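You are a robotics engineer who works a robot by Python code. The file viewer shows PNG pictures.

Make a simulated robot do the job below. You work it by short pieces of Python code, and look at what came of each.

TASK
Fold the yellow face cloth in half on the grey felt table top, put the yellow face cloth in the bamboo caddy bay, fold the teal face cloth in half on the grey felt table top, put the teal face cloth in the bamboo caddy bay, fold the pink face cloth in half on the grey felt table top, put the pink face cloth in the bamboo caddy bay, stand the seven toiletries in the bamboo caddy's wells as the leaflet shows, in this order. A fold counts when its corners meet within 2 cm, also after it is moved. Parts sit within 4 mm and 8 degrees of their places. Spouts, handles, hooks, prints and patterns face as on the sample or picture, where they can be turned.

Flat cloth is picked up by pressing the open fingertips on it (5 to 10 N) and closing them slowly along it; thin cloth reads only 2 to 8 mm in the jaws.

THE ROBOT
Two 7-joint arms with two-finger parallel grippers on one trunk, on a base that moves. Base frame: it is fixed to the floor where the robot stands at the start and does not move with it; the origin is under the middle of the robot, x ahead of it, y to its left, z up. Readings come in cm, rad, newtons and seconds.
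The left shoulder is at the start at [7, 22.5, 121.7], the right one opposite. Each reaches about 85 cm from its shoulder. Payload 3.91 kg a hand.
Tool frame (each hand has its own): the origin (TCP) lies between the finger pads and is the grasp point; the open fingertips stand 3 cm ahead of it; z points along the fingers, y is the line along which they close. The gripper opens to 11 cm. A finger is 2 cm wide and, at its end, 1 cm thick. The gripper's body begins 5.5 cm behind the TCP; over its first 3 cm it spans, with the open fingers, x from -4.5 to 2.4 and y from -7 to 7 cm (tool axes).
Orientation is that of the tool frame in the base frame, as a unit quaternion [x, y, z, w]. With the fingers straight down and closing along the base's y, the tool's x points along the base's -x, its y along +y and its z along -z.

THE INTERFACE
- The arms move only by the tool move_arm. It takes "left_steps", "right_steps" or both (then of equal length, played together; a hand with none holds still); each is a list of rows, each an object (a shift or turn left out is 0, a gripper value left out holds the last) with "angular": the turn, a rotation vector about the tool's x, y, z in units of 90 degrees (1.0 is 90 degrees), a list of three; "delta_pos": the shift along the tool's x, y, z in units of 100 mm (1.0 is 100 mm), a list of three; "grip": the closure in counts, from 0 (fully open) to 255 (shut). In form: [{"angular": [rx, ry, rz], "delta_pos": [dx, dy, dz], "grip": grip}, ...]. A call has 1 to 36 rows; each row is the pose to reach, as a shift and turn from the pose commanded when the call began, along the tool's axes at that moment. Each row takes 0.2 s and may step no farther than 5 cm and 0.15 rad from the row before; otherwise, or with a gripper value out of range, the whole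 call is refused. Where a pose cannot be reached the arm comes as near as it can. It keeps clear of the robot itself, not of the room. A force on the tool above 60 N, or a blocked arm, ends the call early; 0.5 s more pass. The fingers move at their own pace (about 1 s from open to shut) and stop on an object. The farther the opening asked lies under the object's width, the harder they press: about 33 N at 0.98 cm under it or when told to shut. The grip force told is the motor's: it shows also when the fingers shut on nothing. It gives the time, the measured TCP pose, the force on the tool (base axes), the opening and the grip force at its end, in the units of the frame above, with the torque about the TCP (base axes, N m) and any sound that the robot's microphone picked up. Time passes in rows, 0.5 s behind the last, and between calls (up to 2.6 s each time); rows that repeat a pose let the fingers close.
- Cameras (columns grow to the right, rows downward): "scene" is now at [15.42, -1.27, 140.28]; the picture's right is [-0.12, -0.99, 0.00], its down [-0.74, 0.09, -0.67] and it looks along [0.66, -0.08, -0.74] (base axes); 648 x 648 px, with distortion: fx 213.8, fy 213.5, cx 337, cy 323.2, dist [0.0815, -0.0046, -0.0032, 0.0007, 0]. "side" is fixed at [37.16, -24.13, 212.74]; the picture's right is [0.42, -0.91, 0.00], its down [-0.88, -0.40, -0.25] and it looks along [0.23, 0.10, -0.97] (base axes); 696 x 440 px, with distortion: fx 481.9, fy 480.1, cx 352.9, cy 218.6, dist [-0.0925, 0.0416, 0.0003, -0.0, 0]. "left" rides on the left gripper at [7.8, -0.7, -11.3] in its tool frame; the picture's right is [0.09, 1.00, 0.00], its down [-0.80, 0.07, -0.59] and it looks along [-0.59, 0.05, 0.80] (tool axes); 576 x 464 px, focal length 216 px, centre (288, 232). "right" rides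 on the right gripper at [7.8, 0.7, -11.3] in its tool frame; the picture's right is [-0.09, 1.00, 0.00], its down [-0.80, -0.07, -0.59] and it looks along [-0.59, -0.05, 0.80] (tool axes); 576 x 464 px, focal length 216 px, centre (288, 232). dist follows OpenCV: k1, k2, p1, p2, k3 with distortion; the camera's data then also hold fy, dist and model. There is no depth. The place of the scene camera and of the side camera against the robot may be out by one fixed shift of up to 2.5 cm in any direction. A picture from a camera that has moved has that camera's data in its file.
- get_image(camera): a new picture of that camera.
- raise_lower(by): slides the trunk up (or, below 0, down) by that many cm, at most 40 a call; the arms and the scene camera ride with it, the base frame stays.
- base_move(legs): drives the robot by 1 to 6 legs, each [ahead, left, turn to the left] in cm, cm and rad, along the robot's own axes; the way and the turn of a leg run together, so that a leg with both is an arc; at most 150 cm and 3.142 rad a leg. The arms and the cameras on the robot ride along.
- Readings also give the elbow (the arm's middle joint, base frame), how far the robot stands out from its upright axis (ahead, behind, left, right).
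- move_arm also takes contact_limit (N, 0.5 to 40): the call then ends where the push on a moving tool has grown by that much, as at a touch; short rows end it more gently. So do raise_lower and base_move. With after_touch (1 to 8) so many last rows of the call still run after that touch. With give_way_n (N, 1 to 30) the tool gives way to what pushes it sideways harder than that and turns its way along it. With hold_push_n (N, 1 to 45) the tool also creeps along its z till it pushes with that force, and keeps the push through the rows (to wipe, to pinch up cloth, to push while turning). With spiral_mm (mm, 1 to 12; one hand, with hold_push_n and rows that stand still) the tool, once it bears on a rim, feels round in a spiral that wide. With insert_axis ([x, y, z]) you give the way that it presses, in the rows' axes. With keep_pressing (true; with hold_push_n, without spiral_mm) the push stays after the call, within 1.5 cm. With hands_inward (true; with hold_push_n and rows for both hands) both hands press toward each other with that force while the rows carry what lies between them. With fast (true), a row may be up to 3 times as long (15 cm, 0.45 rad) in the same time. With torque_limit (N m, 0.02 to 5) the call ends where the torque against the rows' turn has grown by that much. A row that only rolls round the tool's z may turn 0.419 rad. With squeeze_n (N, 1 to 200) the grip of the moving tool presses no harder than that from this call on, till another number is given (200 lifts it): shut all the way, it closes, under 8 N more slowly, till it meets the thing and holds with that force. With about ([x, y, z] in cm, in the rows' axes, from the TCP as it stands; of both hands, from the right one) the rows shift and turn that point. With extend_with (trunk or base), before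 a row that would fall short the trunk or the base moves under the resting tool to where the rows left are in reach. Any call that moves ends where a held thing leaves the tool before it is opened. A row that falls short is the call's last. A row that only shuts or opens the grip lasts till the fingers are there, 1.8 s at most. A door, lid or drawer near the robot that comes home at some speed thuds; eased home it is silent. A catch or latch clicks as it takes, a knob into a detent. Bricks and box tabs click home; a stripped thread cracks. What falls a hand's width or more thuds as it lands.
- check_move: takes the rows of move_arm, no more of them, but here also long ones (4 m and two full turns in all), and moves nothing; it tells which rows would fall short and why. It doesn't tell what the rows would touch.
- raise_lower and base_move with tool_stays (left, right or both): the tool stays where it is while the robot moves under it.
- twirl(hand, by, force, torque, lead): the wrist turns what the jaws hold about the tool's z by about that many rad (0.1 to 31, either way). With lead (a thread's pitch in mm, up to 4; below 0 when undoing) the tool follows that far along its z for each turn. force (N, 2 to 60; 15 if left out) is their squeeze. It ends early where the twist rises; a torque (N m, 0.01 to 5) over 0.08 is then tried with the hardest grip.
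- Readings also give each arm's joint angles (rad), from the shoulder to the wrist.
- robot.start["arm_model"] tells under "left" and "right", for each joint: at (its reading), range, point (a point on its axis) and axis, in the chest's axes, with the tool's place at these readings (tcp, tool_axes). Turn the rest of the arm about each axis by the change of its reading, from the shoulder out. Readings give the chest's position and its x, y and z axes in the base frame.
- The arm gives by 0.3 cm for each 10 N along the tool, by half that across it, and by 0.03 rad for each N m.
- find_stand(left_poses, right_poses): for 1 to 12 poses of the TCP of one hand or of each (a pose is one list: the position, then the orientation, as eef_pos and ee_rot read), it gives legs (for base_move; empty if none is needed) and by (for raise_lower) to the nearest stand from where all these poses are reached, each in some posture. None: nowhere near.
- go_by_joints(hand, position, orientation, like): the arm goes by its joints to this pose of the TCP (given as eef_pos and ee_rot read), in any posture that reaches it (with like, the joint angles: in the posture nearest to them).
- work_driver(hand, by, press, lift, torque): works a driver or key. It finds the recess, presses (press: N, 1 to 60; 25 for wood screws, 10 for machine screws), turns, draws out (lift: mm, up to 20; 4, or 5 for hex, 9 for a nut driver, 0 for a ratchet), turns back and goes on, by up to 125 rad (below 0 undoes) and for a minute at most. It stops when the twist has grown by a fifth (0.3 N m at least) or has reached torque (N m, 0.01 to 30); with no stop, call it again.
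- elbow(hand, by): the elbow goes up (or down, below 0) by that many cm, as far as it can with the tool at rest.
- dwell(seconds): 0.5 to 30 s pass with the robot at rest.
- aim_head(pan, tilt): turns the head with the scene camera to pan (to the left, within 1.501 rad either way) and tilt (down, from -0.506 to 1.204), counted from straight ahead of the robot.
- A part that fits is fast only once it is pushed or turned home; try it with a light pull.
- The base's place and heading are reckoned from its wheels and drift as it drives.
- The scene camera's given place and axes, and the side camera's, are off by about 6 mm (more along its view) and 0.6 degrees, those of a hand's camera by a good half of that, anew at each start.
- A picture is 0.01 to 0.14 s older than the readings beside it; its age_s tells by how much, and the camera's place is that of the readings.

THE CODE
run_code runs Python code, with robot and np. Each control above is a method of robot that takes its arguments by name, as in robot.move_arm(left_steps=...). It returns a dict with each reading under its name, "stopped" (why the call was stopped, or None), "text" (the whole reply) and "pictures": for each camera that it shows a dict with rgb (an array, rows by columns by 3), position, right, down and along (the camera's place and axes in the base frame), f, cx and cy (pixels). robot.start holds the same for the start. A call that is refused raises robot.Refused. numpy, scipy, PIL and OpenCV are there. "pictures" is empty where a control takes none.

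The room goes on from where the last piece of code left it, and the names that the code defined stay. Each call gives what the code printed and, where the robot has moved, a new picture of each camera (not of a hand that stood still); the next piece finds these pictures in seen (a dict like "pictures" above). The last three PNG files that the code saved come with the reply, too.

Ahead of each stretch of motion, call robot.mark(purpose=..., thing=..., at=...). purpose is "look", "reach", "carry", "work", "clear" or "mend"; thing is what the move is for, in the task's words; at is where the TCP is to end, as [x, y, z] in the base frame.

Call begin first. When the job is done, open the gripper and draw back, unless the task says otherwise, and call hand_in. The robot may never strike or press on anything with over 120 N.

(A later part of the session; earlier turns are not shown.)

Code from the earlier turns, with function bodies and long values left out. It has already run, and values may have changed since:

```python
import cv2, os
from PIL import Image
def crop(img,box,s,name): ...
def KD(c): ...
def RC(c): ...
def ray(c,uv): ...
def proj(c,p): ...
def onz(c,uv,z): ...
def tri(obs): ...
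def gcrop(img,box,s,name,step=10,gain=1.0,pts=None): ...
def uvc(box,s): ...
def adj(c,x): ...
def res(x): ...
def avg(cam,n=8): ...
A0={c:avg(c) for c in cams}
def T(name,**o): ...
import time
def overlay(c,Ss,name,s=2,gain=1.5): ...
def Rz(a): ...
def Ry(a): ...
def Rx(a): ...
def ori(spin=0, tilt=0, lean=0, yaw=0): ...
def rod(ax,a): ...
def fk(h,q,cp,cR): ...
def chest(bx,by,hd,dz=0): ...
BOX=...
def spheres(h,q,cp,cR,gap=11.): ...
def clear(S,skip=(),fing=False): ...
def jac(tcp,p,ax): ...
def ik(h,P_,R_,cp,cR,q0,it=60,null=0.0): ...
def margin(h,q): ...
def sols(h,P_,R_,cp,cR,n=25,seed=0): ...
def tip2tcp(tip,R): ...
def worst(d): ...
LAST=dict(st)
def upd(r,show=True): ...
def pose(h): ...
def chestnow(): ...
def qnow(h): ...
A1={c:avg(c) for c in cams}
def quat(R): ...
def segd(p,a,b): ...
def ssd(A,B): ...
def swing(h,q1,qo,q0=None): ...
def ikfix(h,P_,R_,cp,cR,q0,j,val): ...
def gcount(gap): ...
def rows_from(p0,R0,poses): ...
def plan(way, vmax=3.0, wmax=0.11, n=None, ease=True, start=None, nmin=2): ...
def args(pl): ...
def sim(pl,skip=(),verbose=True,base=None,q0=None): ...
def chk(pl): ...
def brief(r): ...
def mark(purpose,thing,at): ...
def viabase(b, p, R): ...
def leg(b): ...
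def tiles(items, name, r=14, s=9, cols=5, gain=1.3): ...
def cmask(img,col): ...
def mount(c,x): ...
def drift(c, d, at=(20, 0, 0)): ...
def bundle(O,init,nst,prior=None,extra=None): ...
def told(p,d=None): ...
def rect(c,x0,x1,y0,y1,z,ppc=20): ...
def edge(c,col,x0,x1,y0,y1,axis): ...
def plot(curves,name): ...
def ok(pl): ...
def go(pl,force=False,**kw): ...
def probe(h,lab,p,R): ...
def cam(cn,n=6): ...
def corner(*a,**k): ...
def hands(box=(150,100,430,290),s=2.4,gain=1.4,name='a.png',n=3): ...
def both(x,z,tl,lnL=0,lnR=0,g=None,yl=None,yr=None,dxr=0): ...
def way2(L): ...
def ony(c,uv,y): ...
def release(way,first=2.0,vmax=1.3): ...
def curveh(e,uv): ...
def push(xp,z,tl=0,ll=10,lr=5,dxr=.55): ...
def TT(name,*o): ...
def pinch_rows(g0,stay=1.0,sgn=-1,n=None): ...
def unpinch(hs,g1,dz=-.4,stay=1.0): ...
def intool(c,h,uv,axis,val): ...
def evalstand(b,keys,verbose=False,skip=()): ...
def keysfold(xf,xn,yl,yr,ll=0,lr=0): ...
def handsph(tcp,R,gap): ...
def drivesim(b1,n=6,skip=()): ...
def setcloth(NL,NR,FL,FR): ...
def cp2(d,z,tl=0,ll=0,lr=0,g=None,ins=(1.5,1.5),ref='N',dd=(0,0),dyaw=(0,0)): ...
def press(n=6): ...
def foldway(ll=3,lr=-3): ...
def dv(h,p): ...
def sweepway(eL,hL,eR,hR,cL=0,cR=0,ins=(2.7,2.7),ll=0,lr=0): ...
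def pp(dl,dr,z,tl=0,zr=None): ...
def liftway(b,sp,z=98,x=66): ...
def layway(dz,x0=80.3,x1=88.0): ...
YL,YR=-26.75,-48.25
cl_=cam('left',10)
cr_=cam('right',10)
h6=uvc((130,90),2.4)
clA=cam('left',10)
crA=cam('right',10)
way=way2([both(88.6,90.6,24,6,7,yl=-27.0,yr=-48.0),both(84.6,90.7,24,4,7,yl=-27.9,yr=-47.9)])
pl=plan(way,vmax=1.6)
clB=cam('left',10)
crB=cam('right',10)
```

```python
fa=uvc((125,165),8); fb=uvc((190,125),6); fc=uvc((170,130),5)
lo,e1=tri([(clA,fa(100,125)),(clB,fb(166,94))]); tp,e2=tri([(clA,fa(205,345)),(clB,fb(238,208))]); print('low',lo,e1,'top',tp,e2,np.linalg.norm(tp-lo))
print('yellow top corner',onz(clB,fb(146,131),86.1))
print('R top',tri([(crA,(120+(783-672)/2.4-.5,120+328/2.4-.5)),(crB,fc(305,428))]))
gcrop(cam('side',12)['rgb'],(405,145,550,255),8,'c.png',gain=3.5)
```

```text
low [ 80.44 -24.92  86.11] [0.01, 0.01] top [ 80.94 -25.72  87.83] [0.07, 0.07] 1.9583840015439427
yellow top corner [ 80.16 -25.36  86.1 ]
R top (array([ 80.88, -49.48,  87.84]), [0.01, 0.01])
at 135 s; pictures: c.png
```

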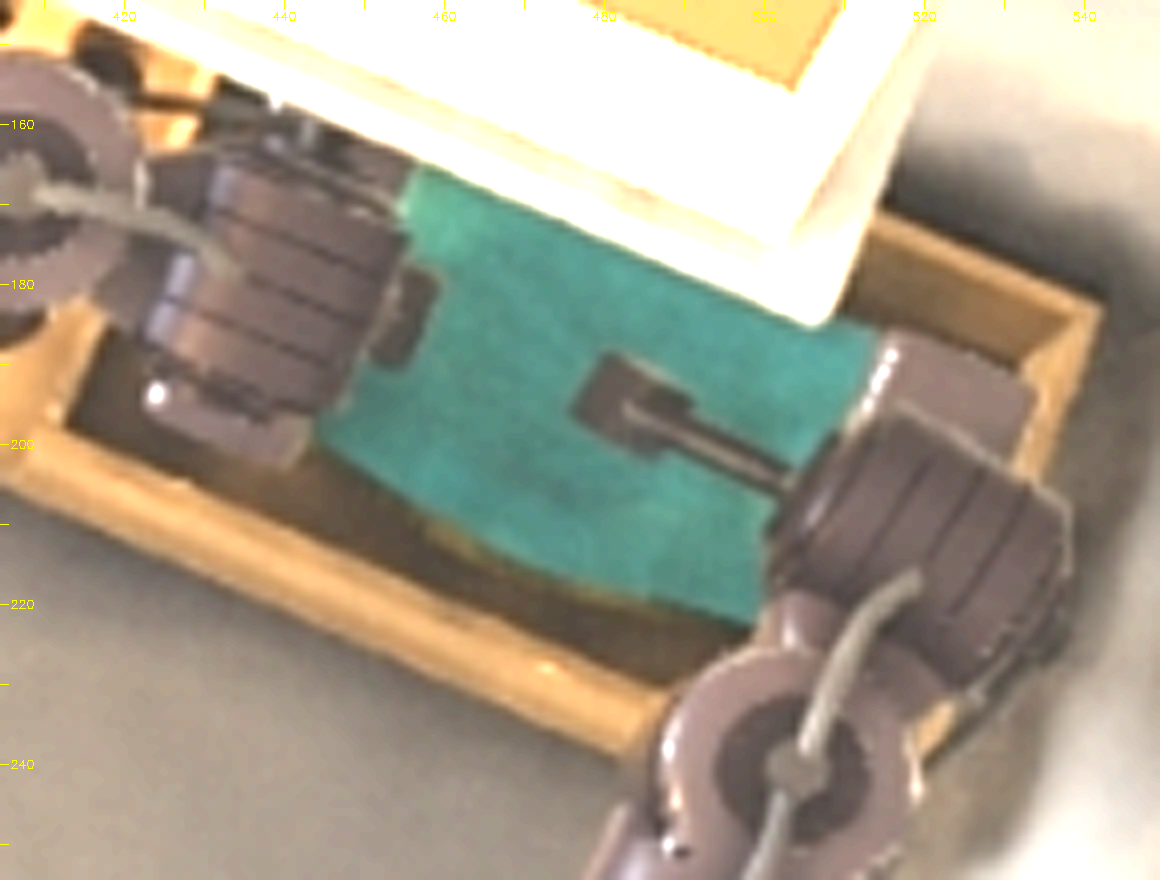

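```python
def neartip(h,p,tl,ln):
    R=ori(-90,tl,ln); return (np.array(p,float)-R@np.array([0,-(LAST[h+'_finger_gap']/2+.75),3]),R,None)
way={'left':[neartip('left',p,24,3) for p in([82.0,-27.2,88.2],[82.0,-27.1,86.8],[81.7,-26.1,86.8],[81.5,-26.0,88.0],[80.8,-26.4,90.2])],
     'right':[neartip('right',p,24,5) for p in([82.0,-48.1,88.2],[82.0,-48.2,86.8],[81.7,-48.8,86.8],[81.5,-48.8,88.0],[80.8,-48.2,90.2])]}
pl=plan(way,vmax=.6); sim(pl)
mark('mend','teal face cloth',way['left'][2][0]); r=go(pl)
clC=cam('left',10); crC=cam('right',10)
gcrop(clC['rgb'],(200,115,400,235),6,'b.png',gain=3.2)
gcrop(crC['rgb'],(190,130,410,260),5,'c.png',gain=3)
```

```text
left 15 rows; ik err 0.0 margin 0.53 q [ 0.48  0.14 -0.57  1.46 -0.72 -1.45  0.01] [('f:bayL', 1.9), ('shelf', 2.4), ('f:bayN', 2.7), ('f:block', 2.7)]
right 15 rows; ik err 0.0 margin 0.37 q [ 0.41  0.02 -0.15  1.37 -0.26 -1.33  1.66] [('f:bayR', 2.4), ('f:bayN', 2.7), ('bayN', 3.7), ('switch', 4.1)]
arms apart 3.4
t 137.9 stopped: None
  left tcp [ 82.31 -26.21  94.21] tip [ 83.52 -26.34  91.47] F [-1.7 -0.4 -1.9] gap 4.47 gf 0.0 q [ 0.48  0.13 -0.56  1.46 -0.72 -1.45  0.01] elb [55.0, 3.2, 107.8]
  right tcp [ 82.31 -47.84  94.15] tip [ 83.53 -48.09  91.42] F [0.3 1.2 0. ] gap 4.5 gf 0.1 q [ 0.39 -0.04 -0.14  1.38 -0.01 -1.34  1.39] elb [38.9, -40.5, 106.5]
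  > left joints allow a turn about the tool's z of: [4.887, -3.665]
  > right joints allow a turn about the tool's z of: [0.873, -6.283]
at 138 s; pictures: scene, right, left, side, b.png, c.png
```

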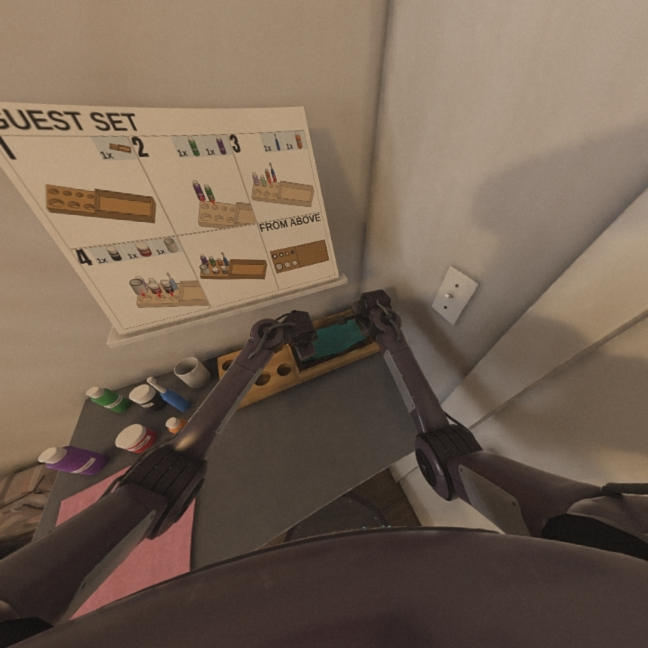

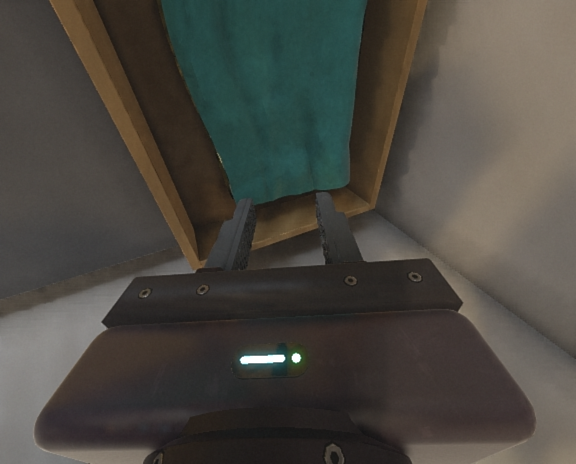

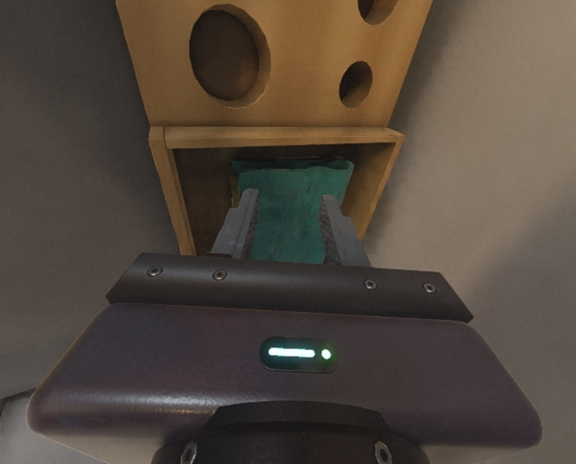

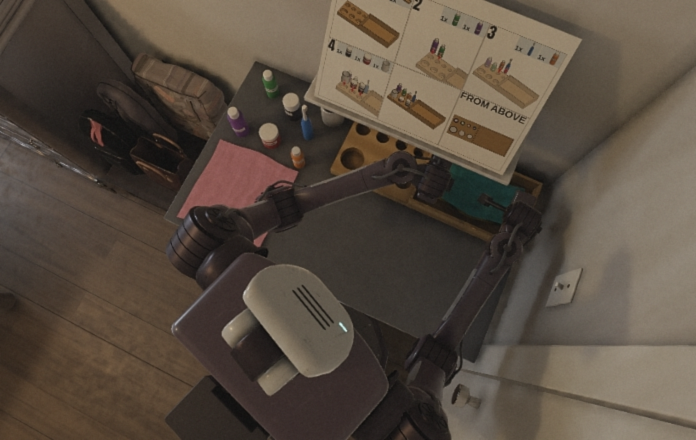

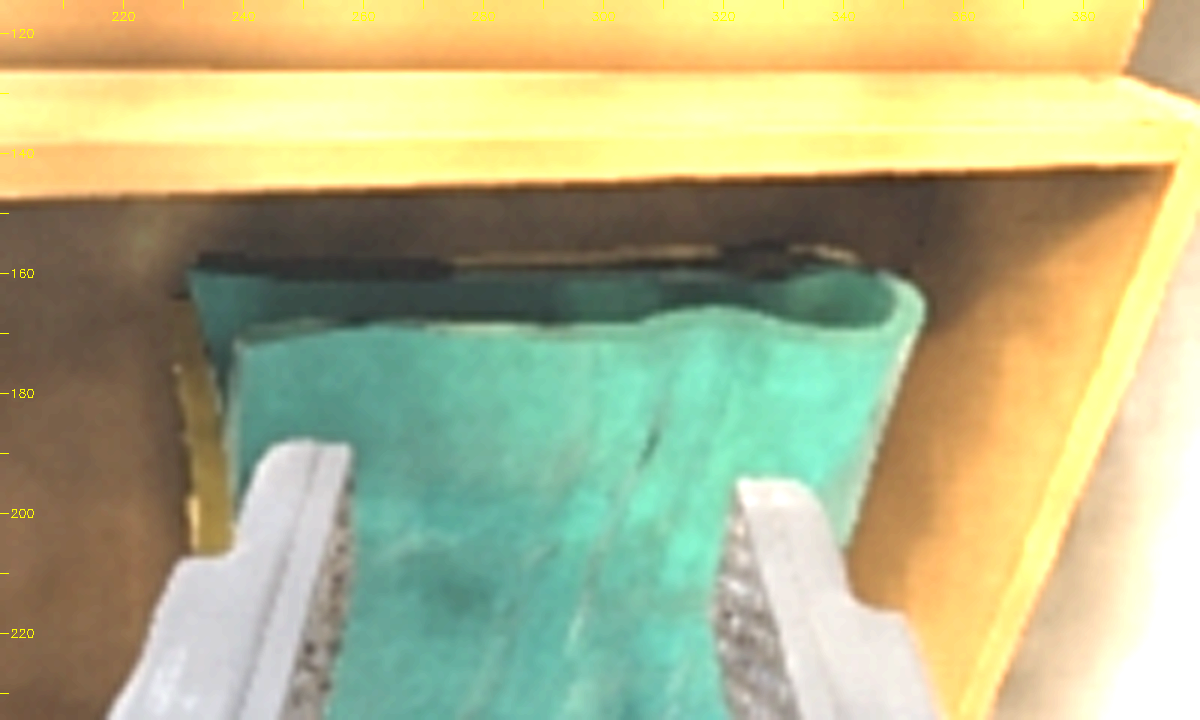

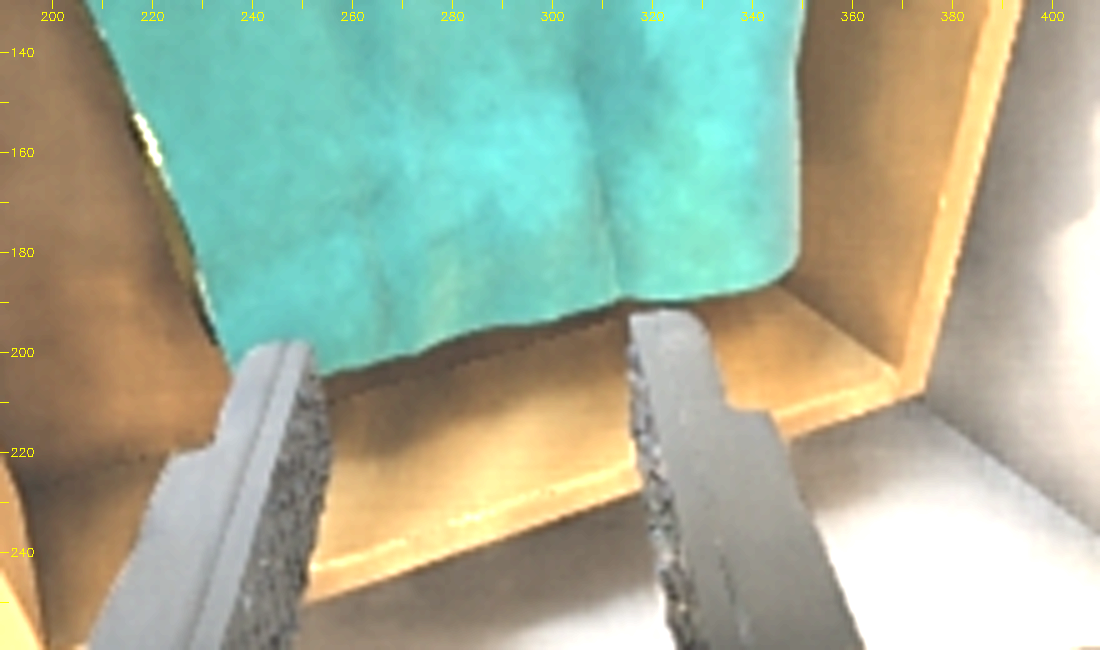

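```python
fb=uvc((200,115),6)
for z in(87,87.4,87.8): print(z,onz(clC,fb(238,345),z))
print('low',onz(clC,fb(188,270),86.15))
gcrop(A0['scene']['rgb'],(0,300,300,500),4,'a.png',gain=2.2)
gcrop(A1['scene']['rgb'],(0,300,300,500),4,'b.png',gain=2.2)
gcrop(A1['left']['rgb'],(320,40,576,260),4,'c.png',gain=2.0)
```

```text
87 [ 80.91 -25.69  87.  ]
87.4 [ 80.82 -25.51  87.4 ]
87.8 [ 80.73 -25.33  87.8 ]
low [ 80.44 -24.94  86.15]
at 138 s; pictures: a.png, b.png, c.png
```

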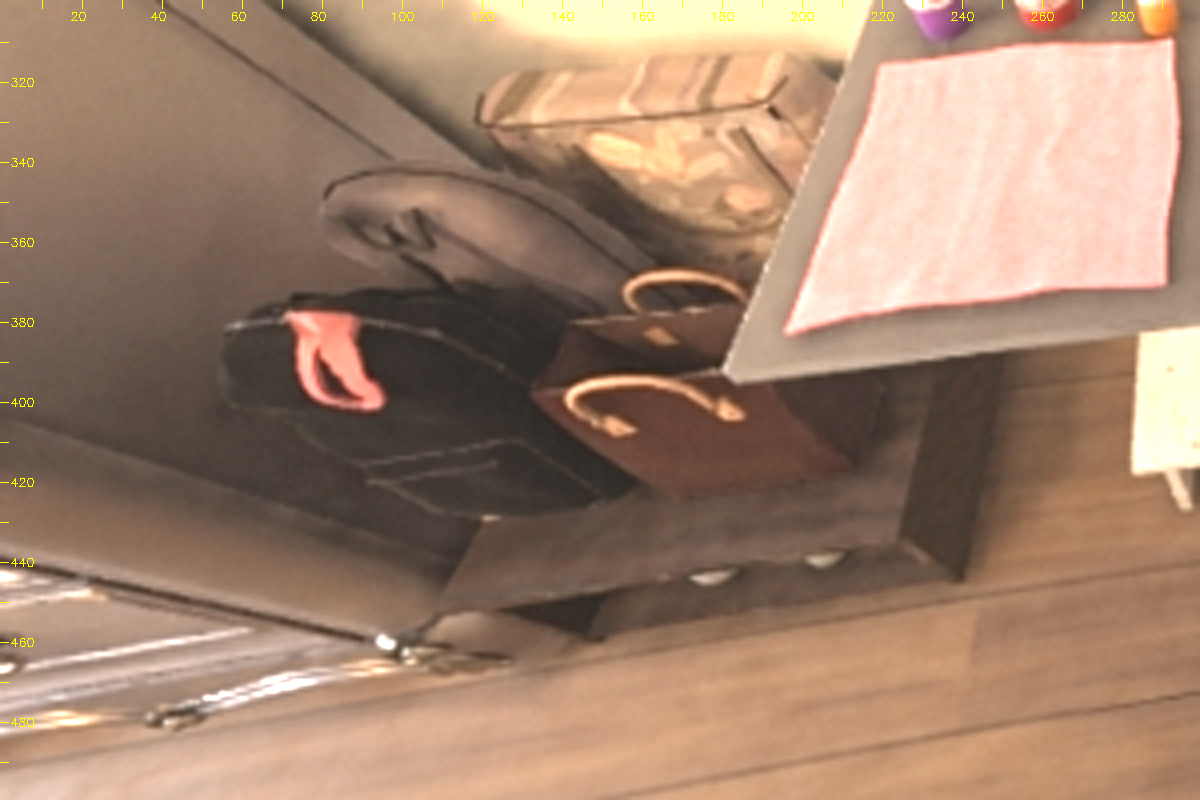

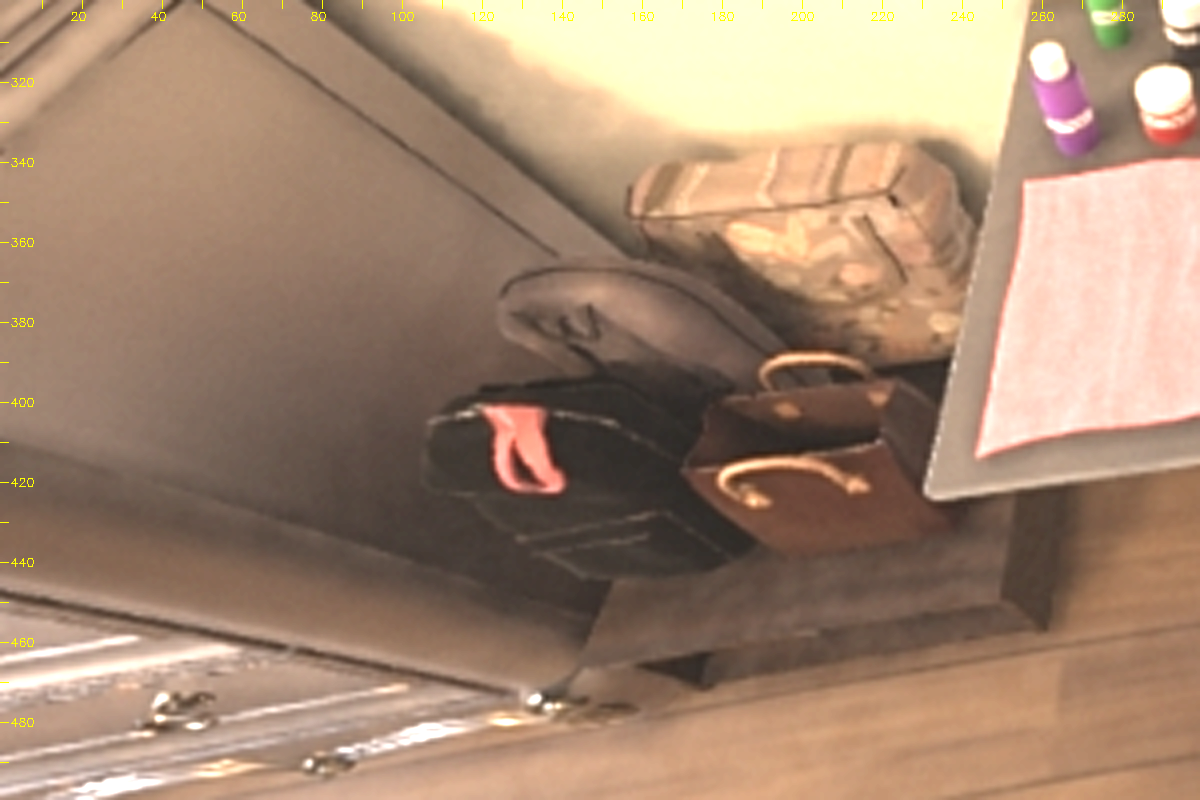

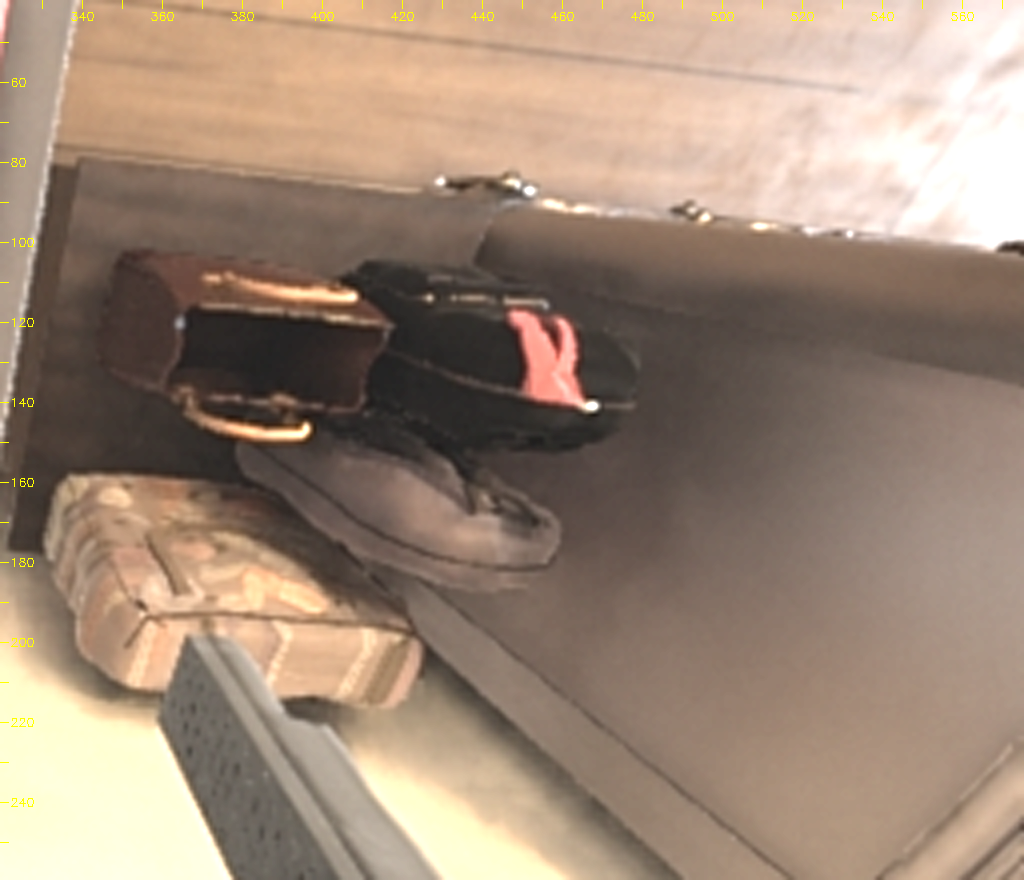

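```python
import inspect
sc=cam('scene',6); sd=cam('side',6)
Image.fromarray(cv2.resize(sc['rgb'],None,fx=1.6,fy=1.6,interpolation=cv2.INTER_CUBIC)).save('a.png')
Image.fromarray(cv2.resize(sd['rgb'],None,fx=1.7,fy=1.7,interpolation=cv2.INTER_CUBIC)).save('b.png')
hands(box=(0,0,576,464),s=1.2,gain=1.2,name='c.png')
print(LAST['text'])
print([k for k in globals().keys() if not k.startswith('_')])
```

```text
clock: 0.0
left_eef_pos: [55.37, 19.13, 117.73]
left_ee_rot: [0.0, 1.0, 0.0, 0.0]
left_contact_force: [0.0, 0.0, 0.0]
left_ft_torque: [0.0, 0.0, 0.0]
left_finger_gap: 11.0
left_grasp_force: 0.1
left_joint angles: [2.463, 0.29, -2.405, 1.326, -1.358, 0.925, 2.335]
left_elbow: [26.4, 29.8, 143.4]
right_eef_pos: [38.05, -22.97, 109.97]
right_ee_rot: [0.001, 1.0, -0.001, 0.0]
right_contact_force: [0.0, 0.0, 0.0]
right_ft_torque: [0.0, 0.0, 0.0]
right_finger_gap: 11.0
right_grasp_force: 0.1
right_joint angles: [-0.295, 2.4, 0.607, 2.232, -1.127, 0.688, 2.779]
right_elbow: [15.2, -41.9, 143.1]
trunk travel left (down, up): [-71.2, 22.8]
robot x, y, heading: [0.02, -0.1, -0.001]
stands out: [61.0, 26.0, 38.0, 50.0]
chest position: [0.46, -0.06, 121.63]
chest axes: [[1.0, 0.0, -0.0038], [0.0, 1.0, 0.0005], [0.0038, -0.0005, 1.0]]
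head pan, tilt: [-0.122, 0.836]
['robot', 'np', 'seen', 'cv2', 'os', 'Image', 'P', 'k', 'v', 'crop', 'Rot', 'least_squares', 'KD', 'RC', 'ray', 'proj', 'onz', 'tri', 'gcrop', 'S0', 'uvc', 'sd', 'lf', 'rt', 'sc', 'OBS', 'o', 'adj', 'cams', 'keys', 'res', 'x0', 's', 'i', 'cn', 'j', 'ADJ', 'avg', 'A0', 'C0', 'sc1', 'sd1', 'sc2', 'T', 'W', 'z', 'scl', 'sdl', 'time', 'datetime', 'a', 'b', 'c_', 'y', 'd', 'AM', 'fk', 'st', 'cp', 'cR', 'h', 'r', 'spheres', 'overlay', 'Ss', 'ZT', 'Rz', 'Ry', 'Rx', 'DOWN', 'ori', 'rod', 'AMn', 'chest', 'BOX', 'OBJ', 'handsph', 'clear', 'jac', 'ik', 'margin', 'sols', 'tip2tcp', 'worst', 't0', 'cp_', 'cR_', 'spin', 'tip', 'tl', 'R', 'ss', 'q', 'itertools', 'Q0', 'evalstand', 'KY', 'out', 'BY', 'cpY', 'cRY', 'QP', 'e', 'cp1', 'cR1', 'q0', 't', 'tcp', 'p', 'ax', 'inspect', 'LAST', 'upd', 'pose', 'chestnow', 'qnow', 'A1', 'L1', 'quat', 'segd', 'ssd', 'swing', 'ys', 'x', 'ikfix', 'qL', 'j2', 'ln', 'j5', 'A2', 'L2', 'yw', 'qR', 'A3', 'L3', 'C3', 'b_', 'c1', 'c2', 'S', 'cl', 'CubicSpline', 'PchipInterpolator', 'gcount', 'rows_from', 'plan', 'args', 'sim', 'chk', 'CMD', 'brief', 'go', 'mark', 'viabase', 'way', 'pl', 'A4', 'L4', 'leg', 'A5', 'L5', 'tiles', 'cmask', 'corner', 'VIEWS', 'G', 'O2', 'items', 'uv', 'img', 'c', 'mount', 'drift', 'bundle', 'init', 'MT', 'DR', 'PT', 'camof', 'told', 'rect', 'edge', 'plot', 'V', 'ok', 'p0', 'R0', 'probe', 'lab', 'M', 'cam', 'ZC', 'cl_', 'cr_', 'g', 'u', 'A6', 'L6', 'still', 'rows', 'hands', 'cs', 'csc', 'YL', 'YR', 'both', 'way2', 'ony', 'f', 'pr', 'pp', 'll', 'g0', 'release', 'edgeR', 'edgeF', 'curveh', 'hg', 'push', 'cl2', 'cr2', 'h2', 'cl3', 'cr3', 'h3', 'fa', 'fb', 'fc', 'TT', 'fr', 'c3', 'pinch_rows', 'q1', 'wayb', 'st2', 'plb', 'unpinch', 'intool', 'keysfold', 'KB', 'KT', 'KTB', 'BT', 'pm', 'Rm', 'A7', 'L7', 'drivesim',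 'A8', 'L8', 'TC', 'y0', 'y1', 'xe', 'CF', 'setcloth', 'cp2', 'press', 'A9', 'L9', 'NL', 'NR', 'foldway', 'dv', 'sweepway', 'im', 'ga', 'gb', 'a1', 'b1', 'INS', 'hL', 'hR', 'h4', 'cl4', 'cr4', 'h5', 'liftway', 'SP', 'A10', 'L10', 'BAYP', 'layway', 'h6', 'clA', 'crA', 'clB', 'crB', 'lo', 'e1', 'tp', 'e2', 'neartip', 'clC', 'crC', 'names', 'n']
at 138 s; pictures: a.png, b.png, c.png
```

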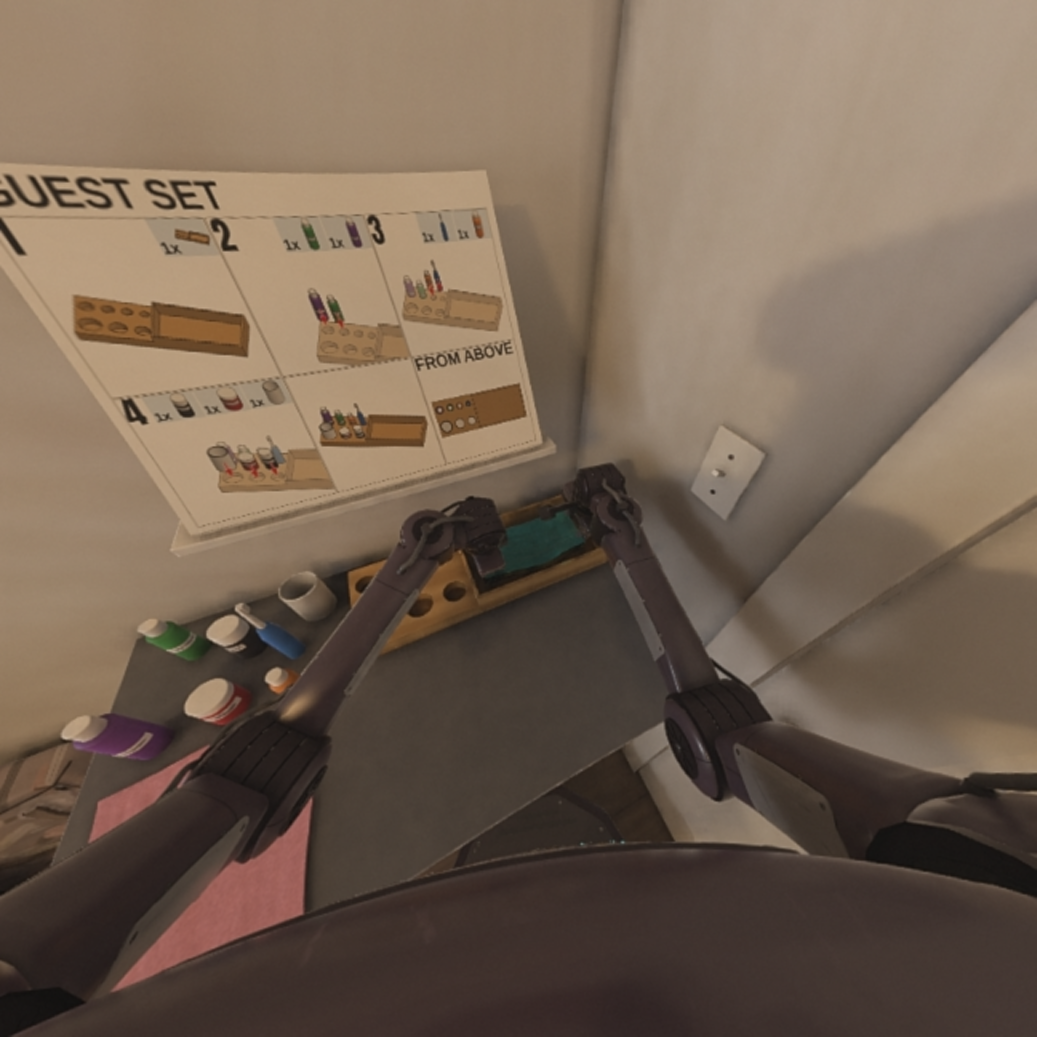

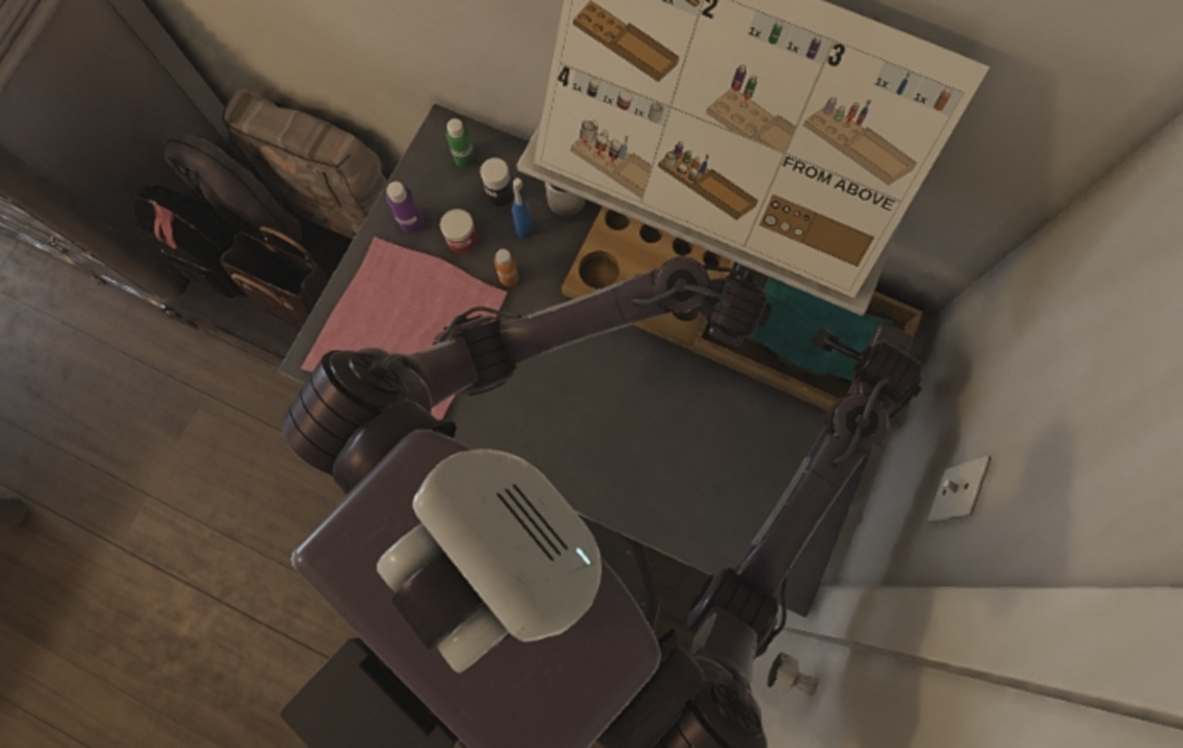

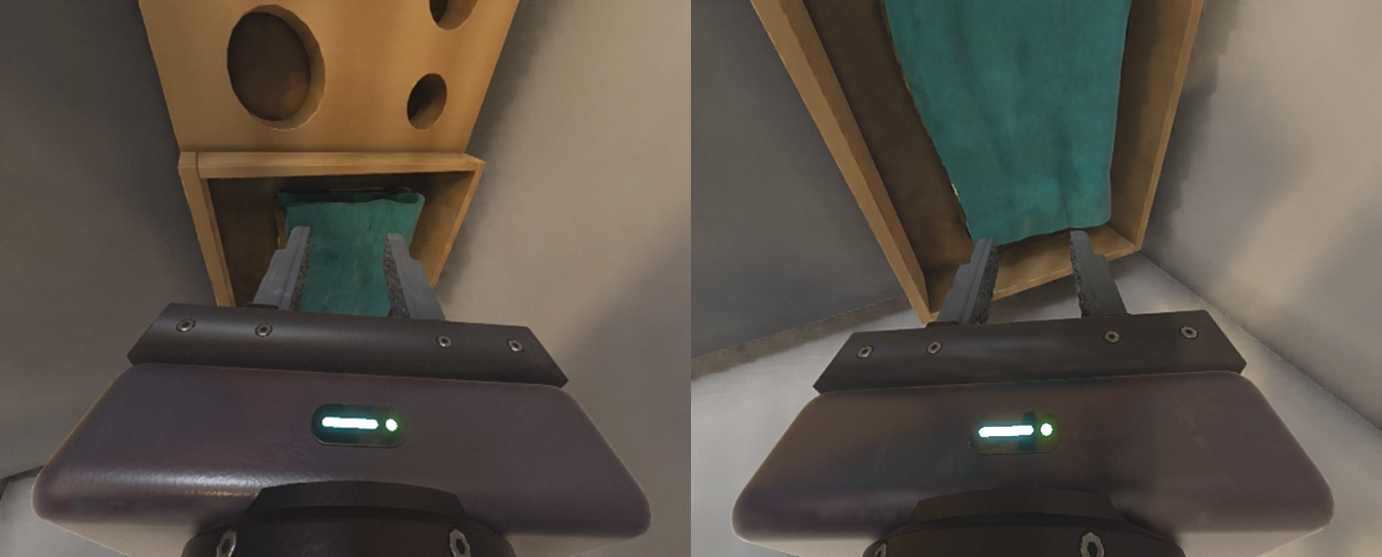

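```python
for z in (0,20,40):
    print(z,[onz(sd,np.array(p)/1.7,z).round(0) for p in [(0,228),(140,293),(280,360),(0,195),(150,305),(10,510)]])
gcrop(sd['rgb'],(0,0,260,330),3.5,'a.png',20,1.9)
gcrop(A0['scene']['rgb'],(0,200,330,600),2.8,'b.png',20,1.6)
print(onz(A0['scene'],(240,445),0),onz(A1['scene'],(261,457),0),onz(A1['left'],(339,79),0))
Image.fromarray(cv2.resize(np.clip(A1['left']['rgb']*1.4,0,255).astype(np.uint8),None,fx=1.8,fy=1.8)).save('c.png')
```

```text
0 [array([ 52., 175.,  -0.]), array([ 53., 125.,   0.]), array([53., 78.,  0.]), array([ 61., 182.,  -0.]), array([ 51., 121.,   0.]), array([-14., 125.,   0.])]
20 [array([ 51., 156.,  20.]), array([ 51., 111.,  20.]), array([51., 69., 20.]), array([ 59., 162.,  20.]), array([ 50., 107.,  20.]), array([ -9., 111.,  20.])]
40 [array([ 49., 138.,  40.]), array([50., 97., 40.]), array([50., 59., 40.]), array([ 57., 143.,  40.]), array([48., 93., 40.]), array([-4., 97., 40.])]
[54.13 49.67  0.  ] [54.21 49.41  0.  ] [52.56 54.82  0.  ]
at 138 s; pictures: a.png, b.png, c.png
```

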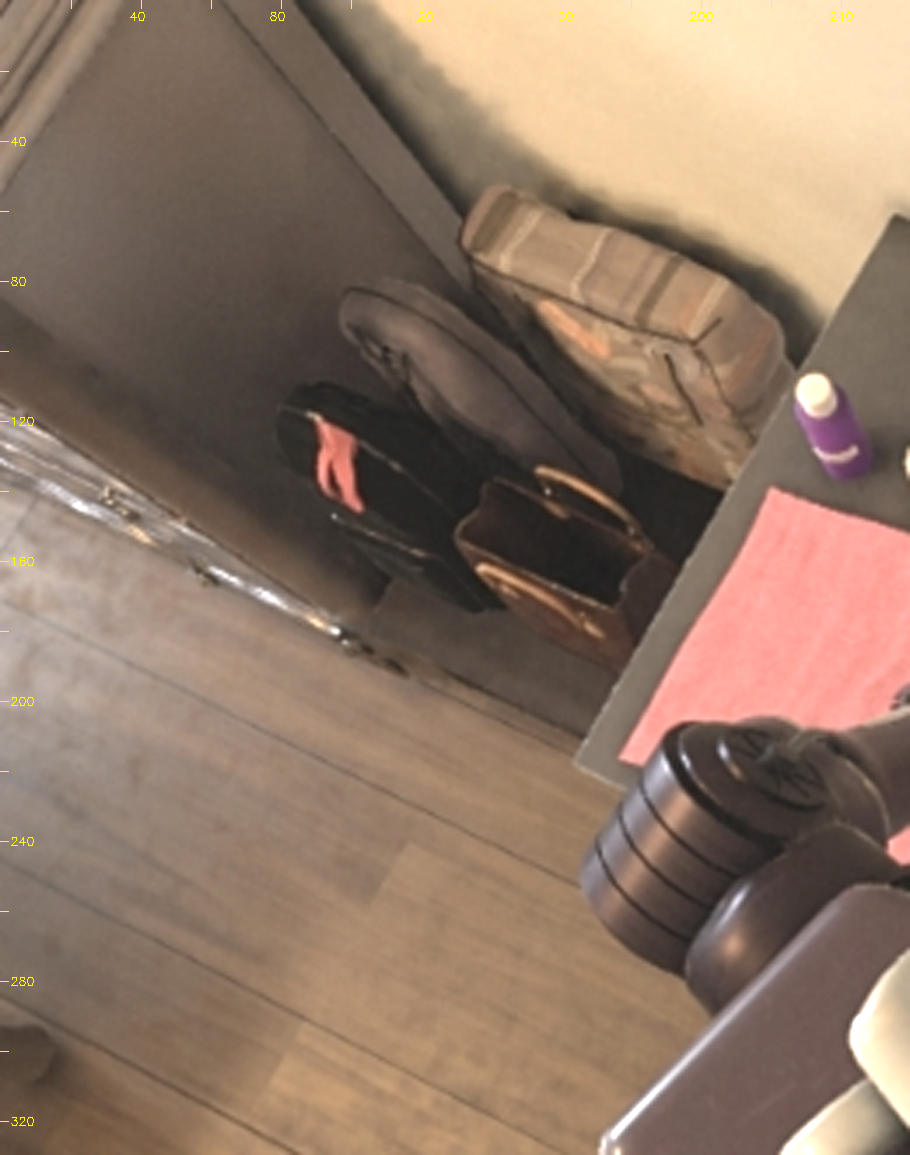

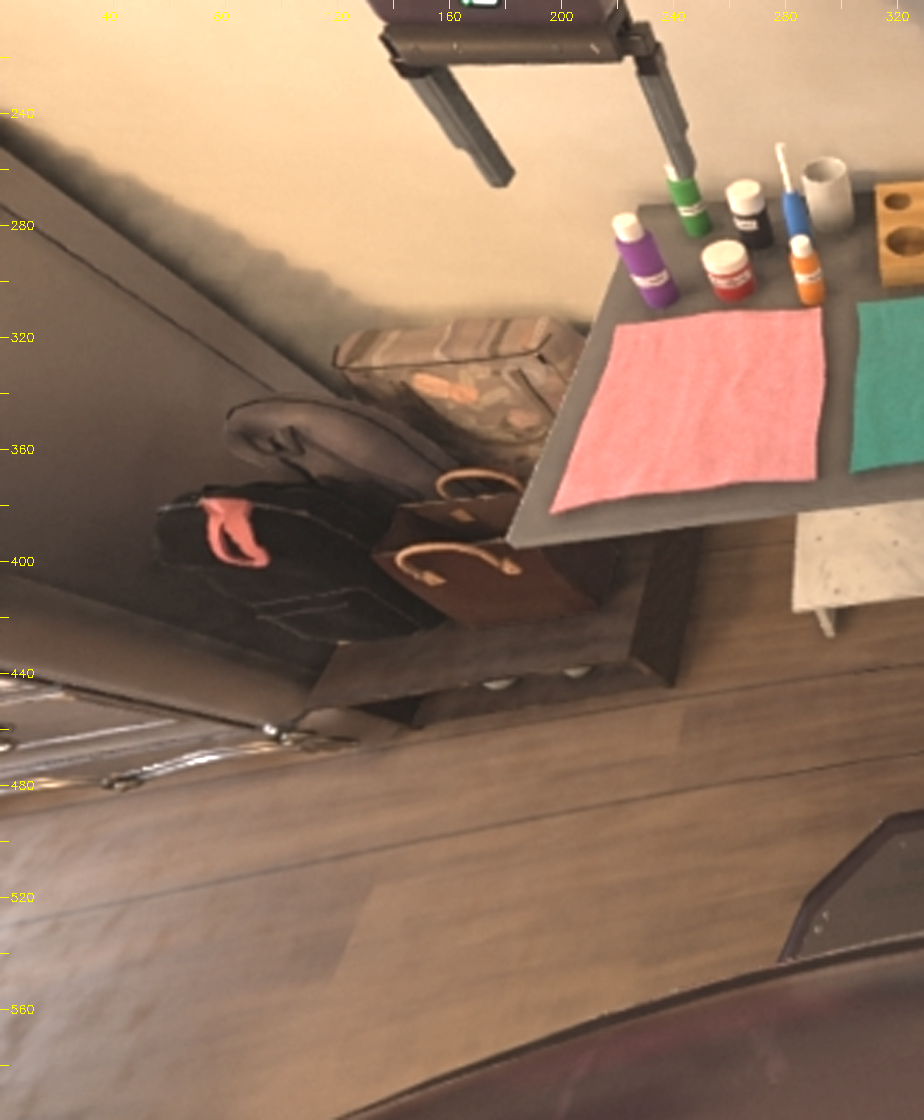

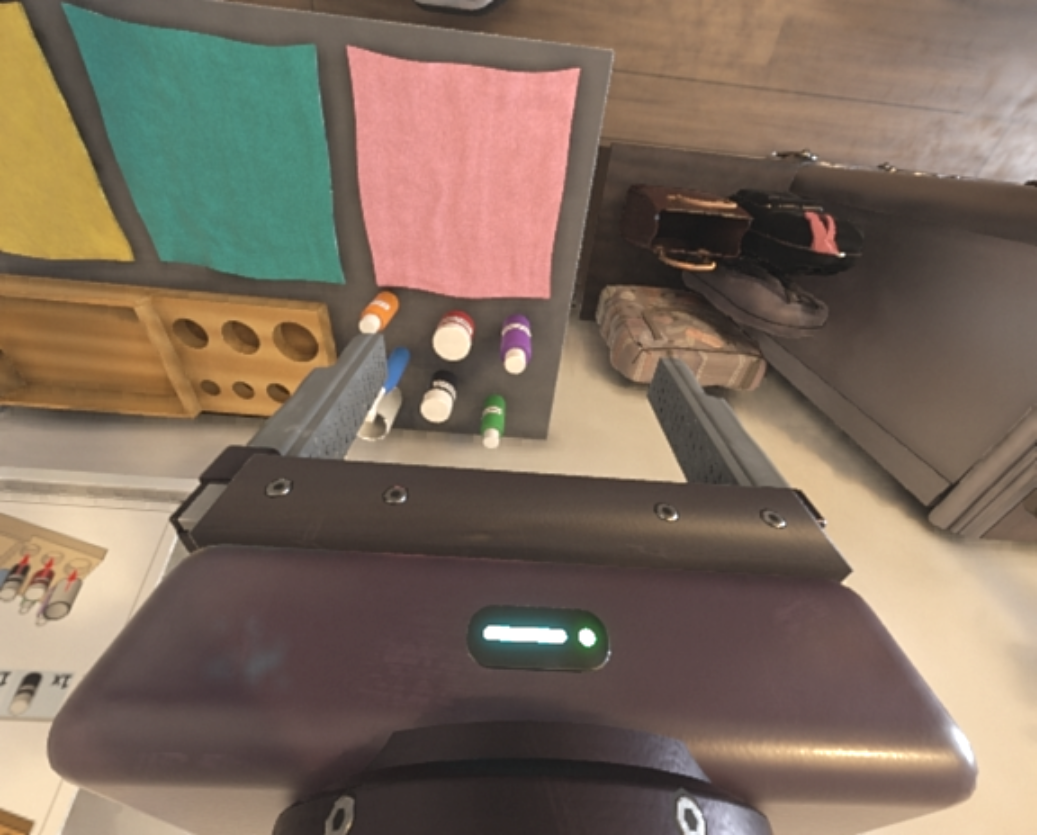

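```python
BOX['bench']=([52,48,0],[100,110,62]); BOX['wardrobe']=([48,95,0],[100,200,200])
KP=keysfold(72,46.6,32.4,13.4,5,0)
KP['left'][0]=([69,32.4,84.4],0,6); KP['right'][0]=([69,13.4,84.4],0,6)
t0=time.time(); out=[]
for bx in (19,22,25):
    for by in (10,15,20,25):
        for hd in (-8,0,8):
            out.append((round(evalstand((bx,by,hd,12),KP),2),bx,by,hd))
out.sort(reverse=True); print(out[:14],time.time()-t0)
evalstand((*out[0][1:],12),KP,True)
```

```text
[(np.float64(1.73), 25, 25, -8), (np.float64(1.44), 25, 20, 0), (np.float64(1.36), 22, 25, -8), (np.float64(1.31), 22, 15, 0), (np.float64(1.29), 25, 15, 0), (np.float64(1.29), 22, 20, -8), (np.float64(1.18), 25, 25, 0), (np.float64(1.01), 19, 25, -8), (np.float64(0.84), 22, 20, 0), (np.float64(0.67), 19, 15, 0), (np.float64(0.46), 25, 20, -8), (np.float64(0.37), 19, 20, 0), (np.float64(0.17), 25, 20, 8), (np.float64(0.16), 25, 15, 8)] 4.196695327758789
left [69.  32.4 84.4] 0 [-0.09 -0.09 -0.12  1.77  0.   -1.67 -1.32] 0.0 ('purple', 10.6)
left [62.  32.4 91.5] 10 [-0.31  0.19 -0.38  2.21  0.   -1.69 -1.01] 0.0 ('table', 19.6)
left [53.6 32.4 86. ] 15 [-0.42  0.67 -0.68  2.27  0.   -1.32 -0.5 ] 0.0 ('table', 18.0)
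left [53.6 32.4 86. ] 0 [-0.51  0.18 -0.39  2.19  0.   -1.64 -1.  ] 0.0 ('table', 17.9)
left [48.1 32.4 87.7] 6 [-0.58  0.55 -0.61  2.36  0.   -1.48 -0.63] 0.0 ('table', 20.1)
left [56.6 32.4 84.5] 0 [-0.39  0.17 -0.4   2.07  0.   -1.65 -1.  ] 0.0 ('table', 16.4)
left [64.6 32.4 98. ] 36 [ 0.1   0.92 -0.93  2.43  0.   -1.42 -0.21] 0.0 ('wardrobe', 20.3)
right [69.  13.4 84.4] 0 [ 0.17  0.01 -0.54  1.53  0.   -1.72  1.96] 0.0 ('orange', 10.7)
right [62.  13.4 91.5] 10 [-0.12  0.15 -0.55  2.06  0.   -1.73  2.  ] 0.0 ('table', 18.1)
right [53.6 13.4 86. ] 15 [-0.25  0.54 -0.79  2.17  0.   -1.43  2.36] 0.0 ('table', 17.7)
right [53.6 13.4 86. ] 0 [-0.3   0.19 -0.55  2.07  0.   -1.71  2.01] 0.0 ('table', 17.2)
right [48.1 13.4 87.7] 6 [-0.41  0.47 -0.7   2.28  0.   -1.59  2.25] 0.0 ('table', 19.8)
right [56.6 13.4 84.5] 0 [-0.23  0.13 -0.52  1.95  0.   -1.69  1.97] 0.0 ('table', 15.8)
right [64.6 13.4 98. ] 36 [ 0.15  0.66 -0.94  2.29  0.   -1.44  2.54] 0.0 ('table', 21.3)
at 138 s; pictures: none, as the robot has not moved
```

```python
for b in [(23,15,0),(24,17,0),(24,17,-2),(24,19,-3),(24,21,-5),(23,18,-3)]:
    print(b,round(evalstand((*b,12),KP),2))
BP=(24,18,-2,12)
print(YL,YR)
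pre={}
for h,y,ln in(('left',32.4,5),('right',13.4,5)):
    R=ori(-90,14,ln,3); pre[h]=viabase(BP,tip2tcp([63.5,y,91.5],R),R)
    print(h,pre[h][0]+3*pre[h][1][:,2])
RL=ori(-90,32,8); RR=ori(-90,32,8)
way={'left':[(tip2tcp([80.5,-24.5,95],RL),RL,None),(*pre['left'],5.55)],'right':[(tip2tcp([80.5,-46,95],RR),RR,None),(*pre['right'],5.55)]}
pl=plan(way,vmax=3.0); qq=sim(pl); print(ok(pl))
```

```text
(23, 15, 0) 1.3
(24, 17, 0) 1.29
(24, 17, -2) 1.31
(24, 19, -3) 1.37
(24, 21, -5) 1.47
(23, 18, -3) 1.3
-26.75 -48.25
left [ 67.91 -11.43  91.5 ]
right [ 62.73 -29.71  91.5 ]
left 12 rows; ik err 0.01 margin 0.24 q [-0.31 -0.17  0.06  2.18 -0.83 -1.63 -0.78] [('shelf', 2.6), ('f:bayL', 2.7), ('f:bayN', 3.5), ('leaf1', 4.6)]
right 12 rows; ik err 0.0 margin 0.25 q [ 0.16  0.3  -0.93  1.99  0.36 -1.76  2.07] [('wallR', 2.4), ('f:bayN', 3.5), ('knob', 3.7), ('f:bayR', 3.8)]
arms apart 2.9
(True, 'every row is in reach')
at 138 s; pictures: scene, side
```

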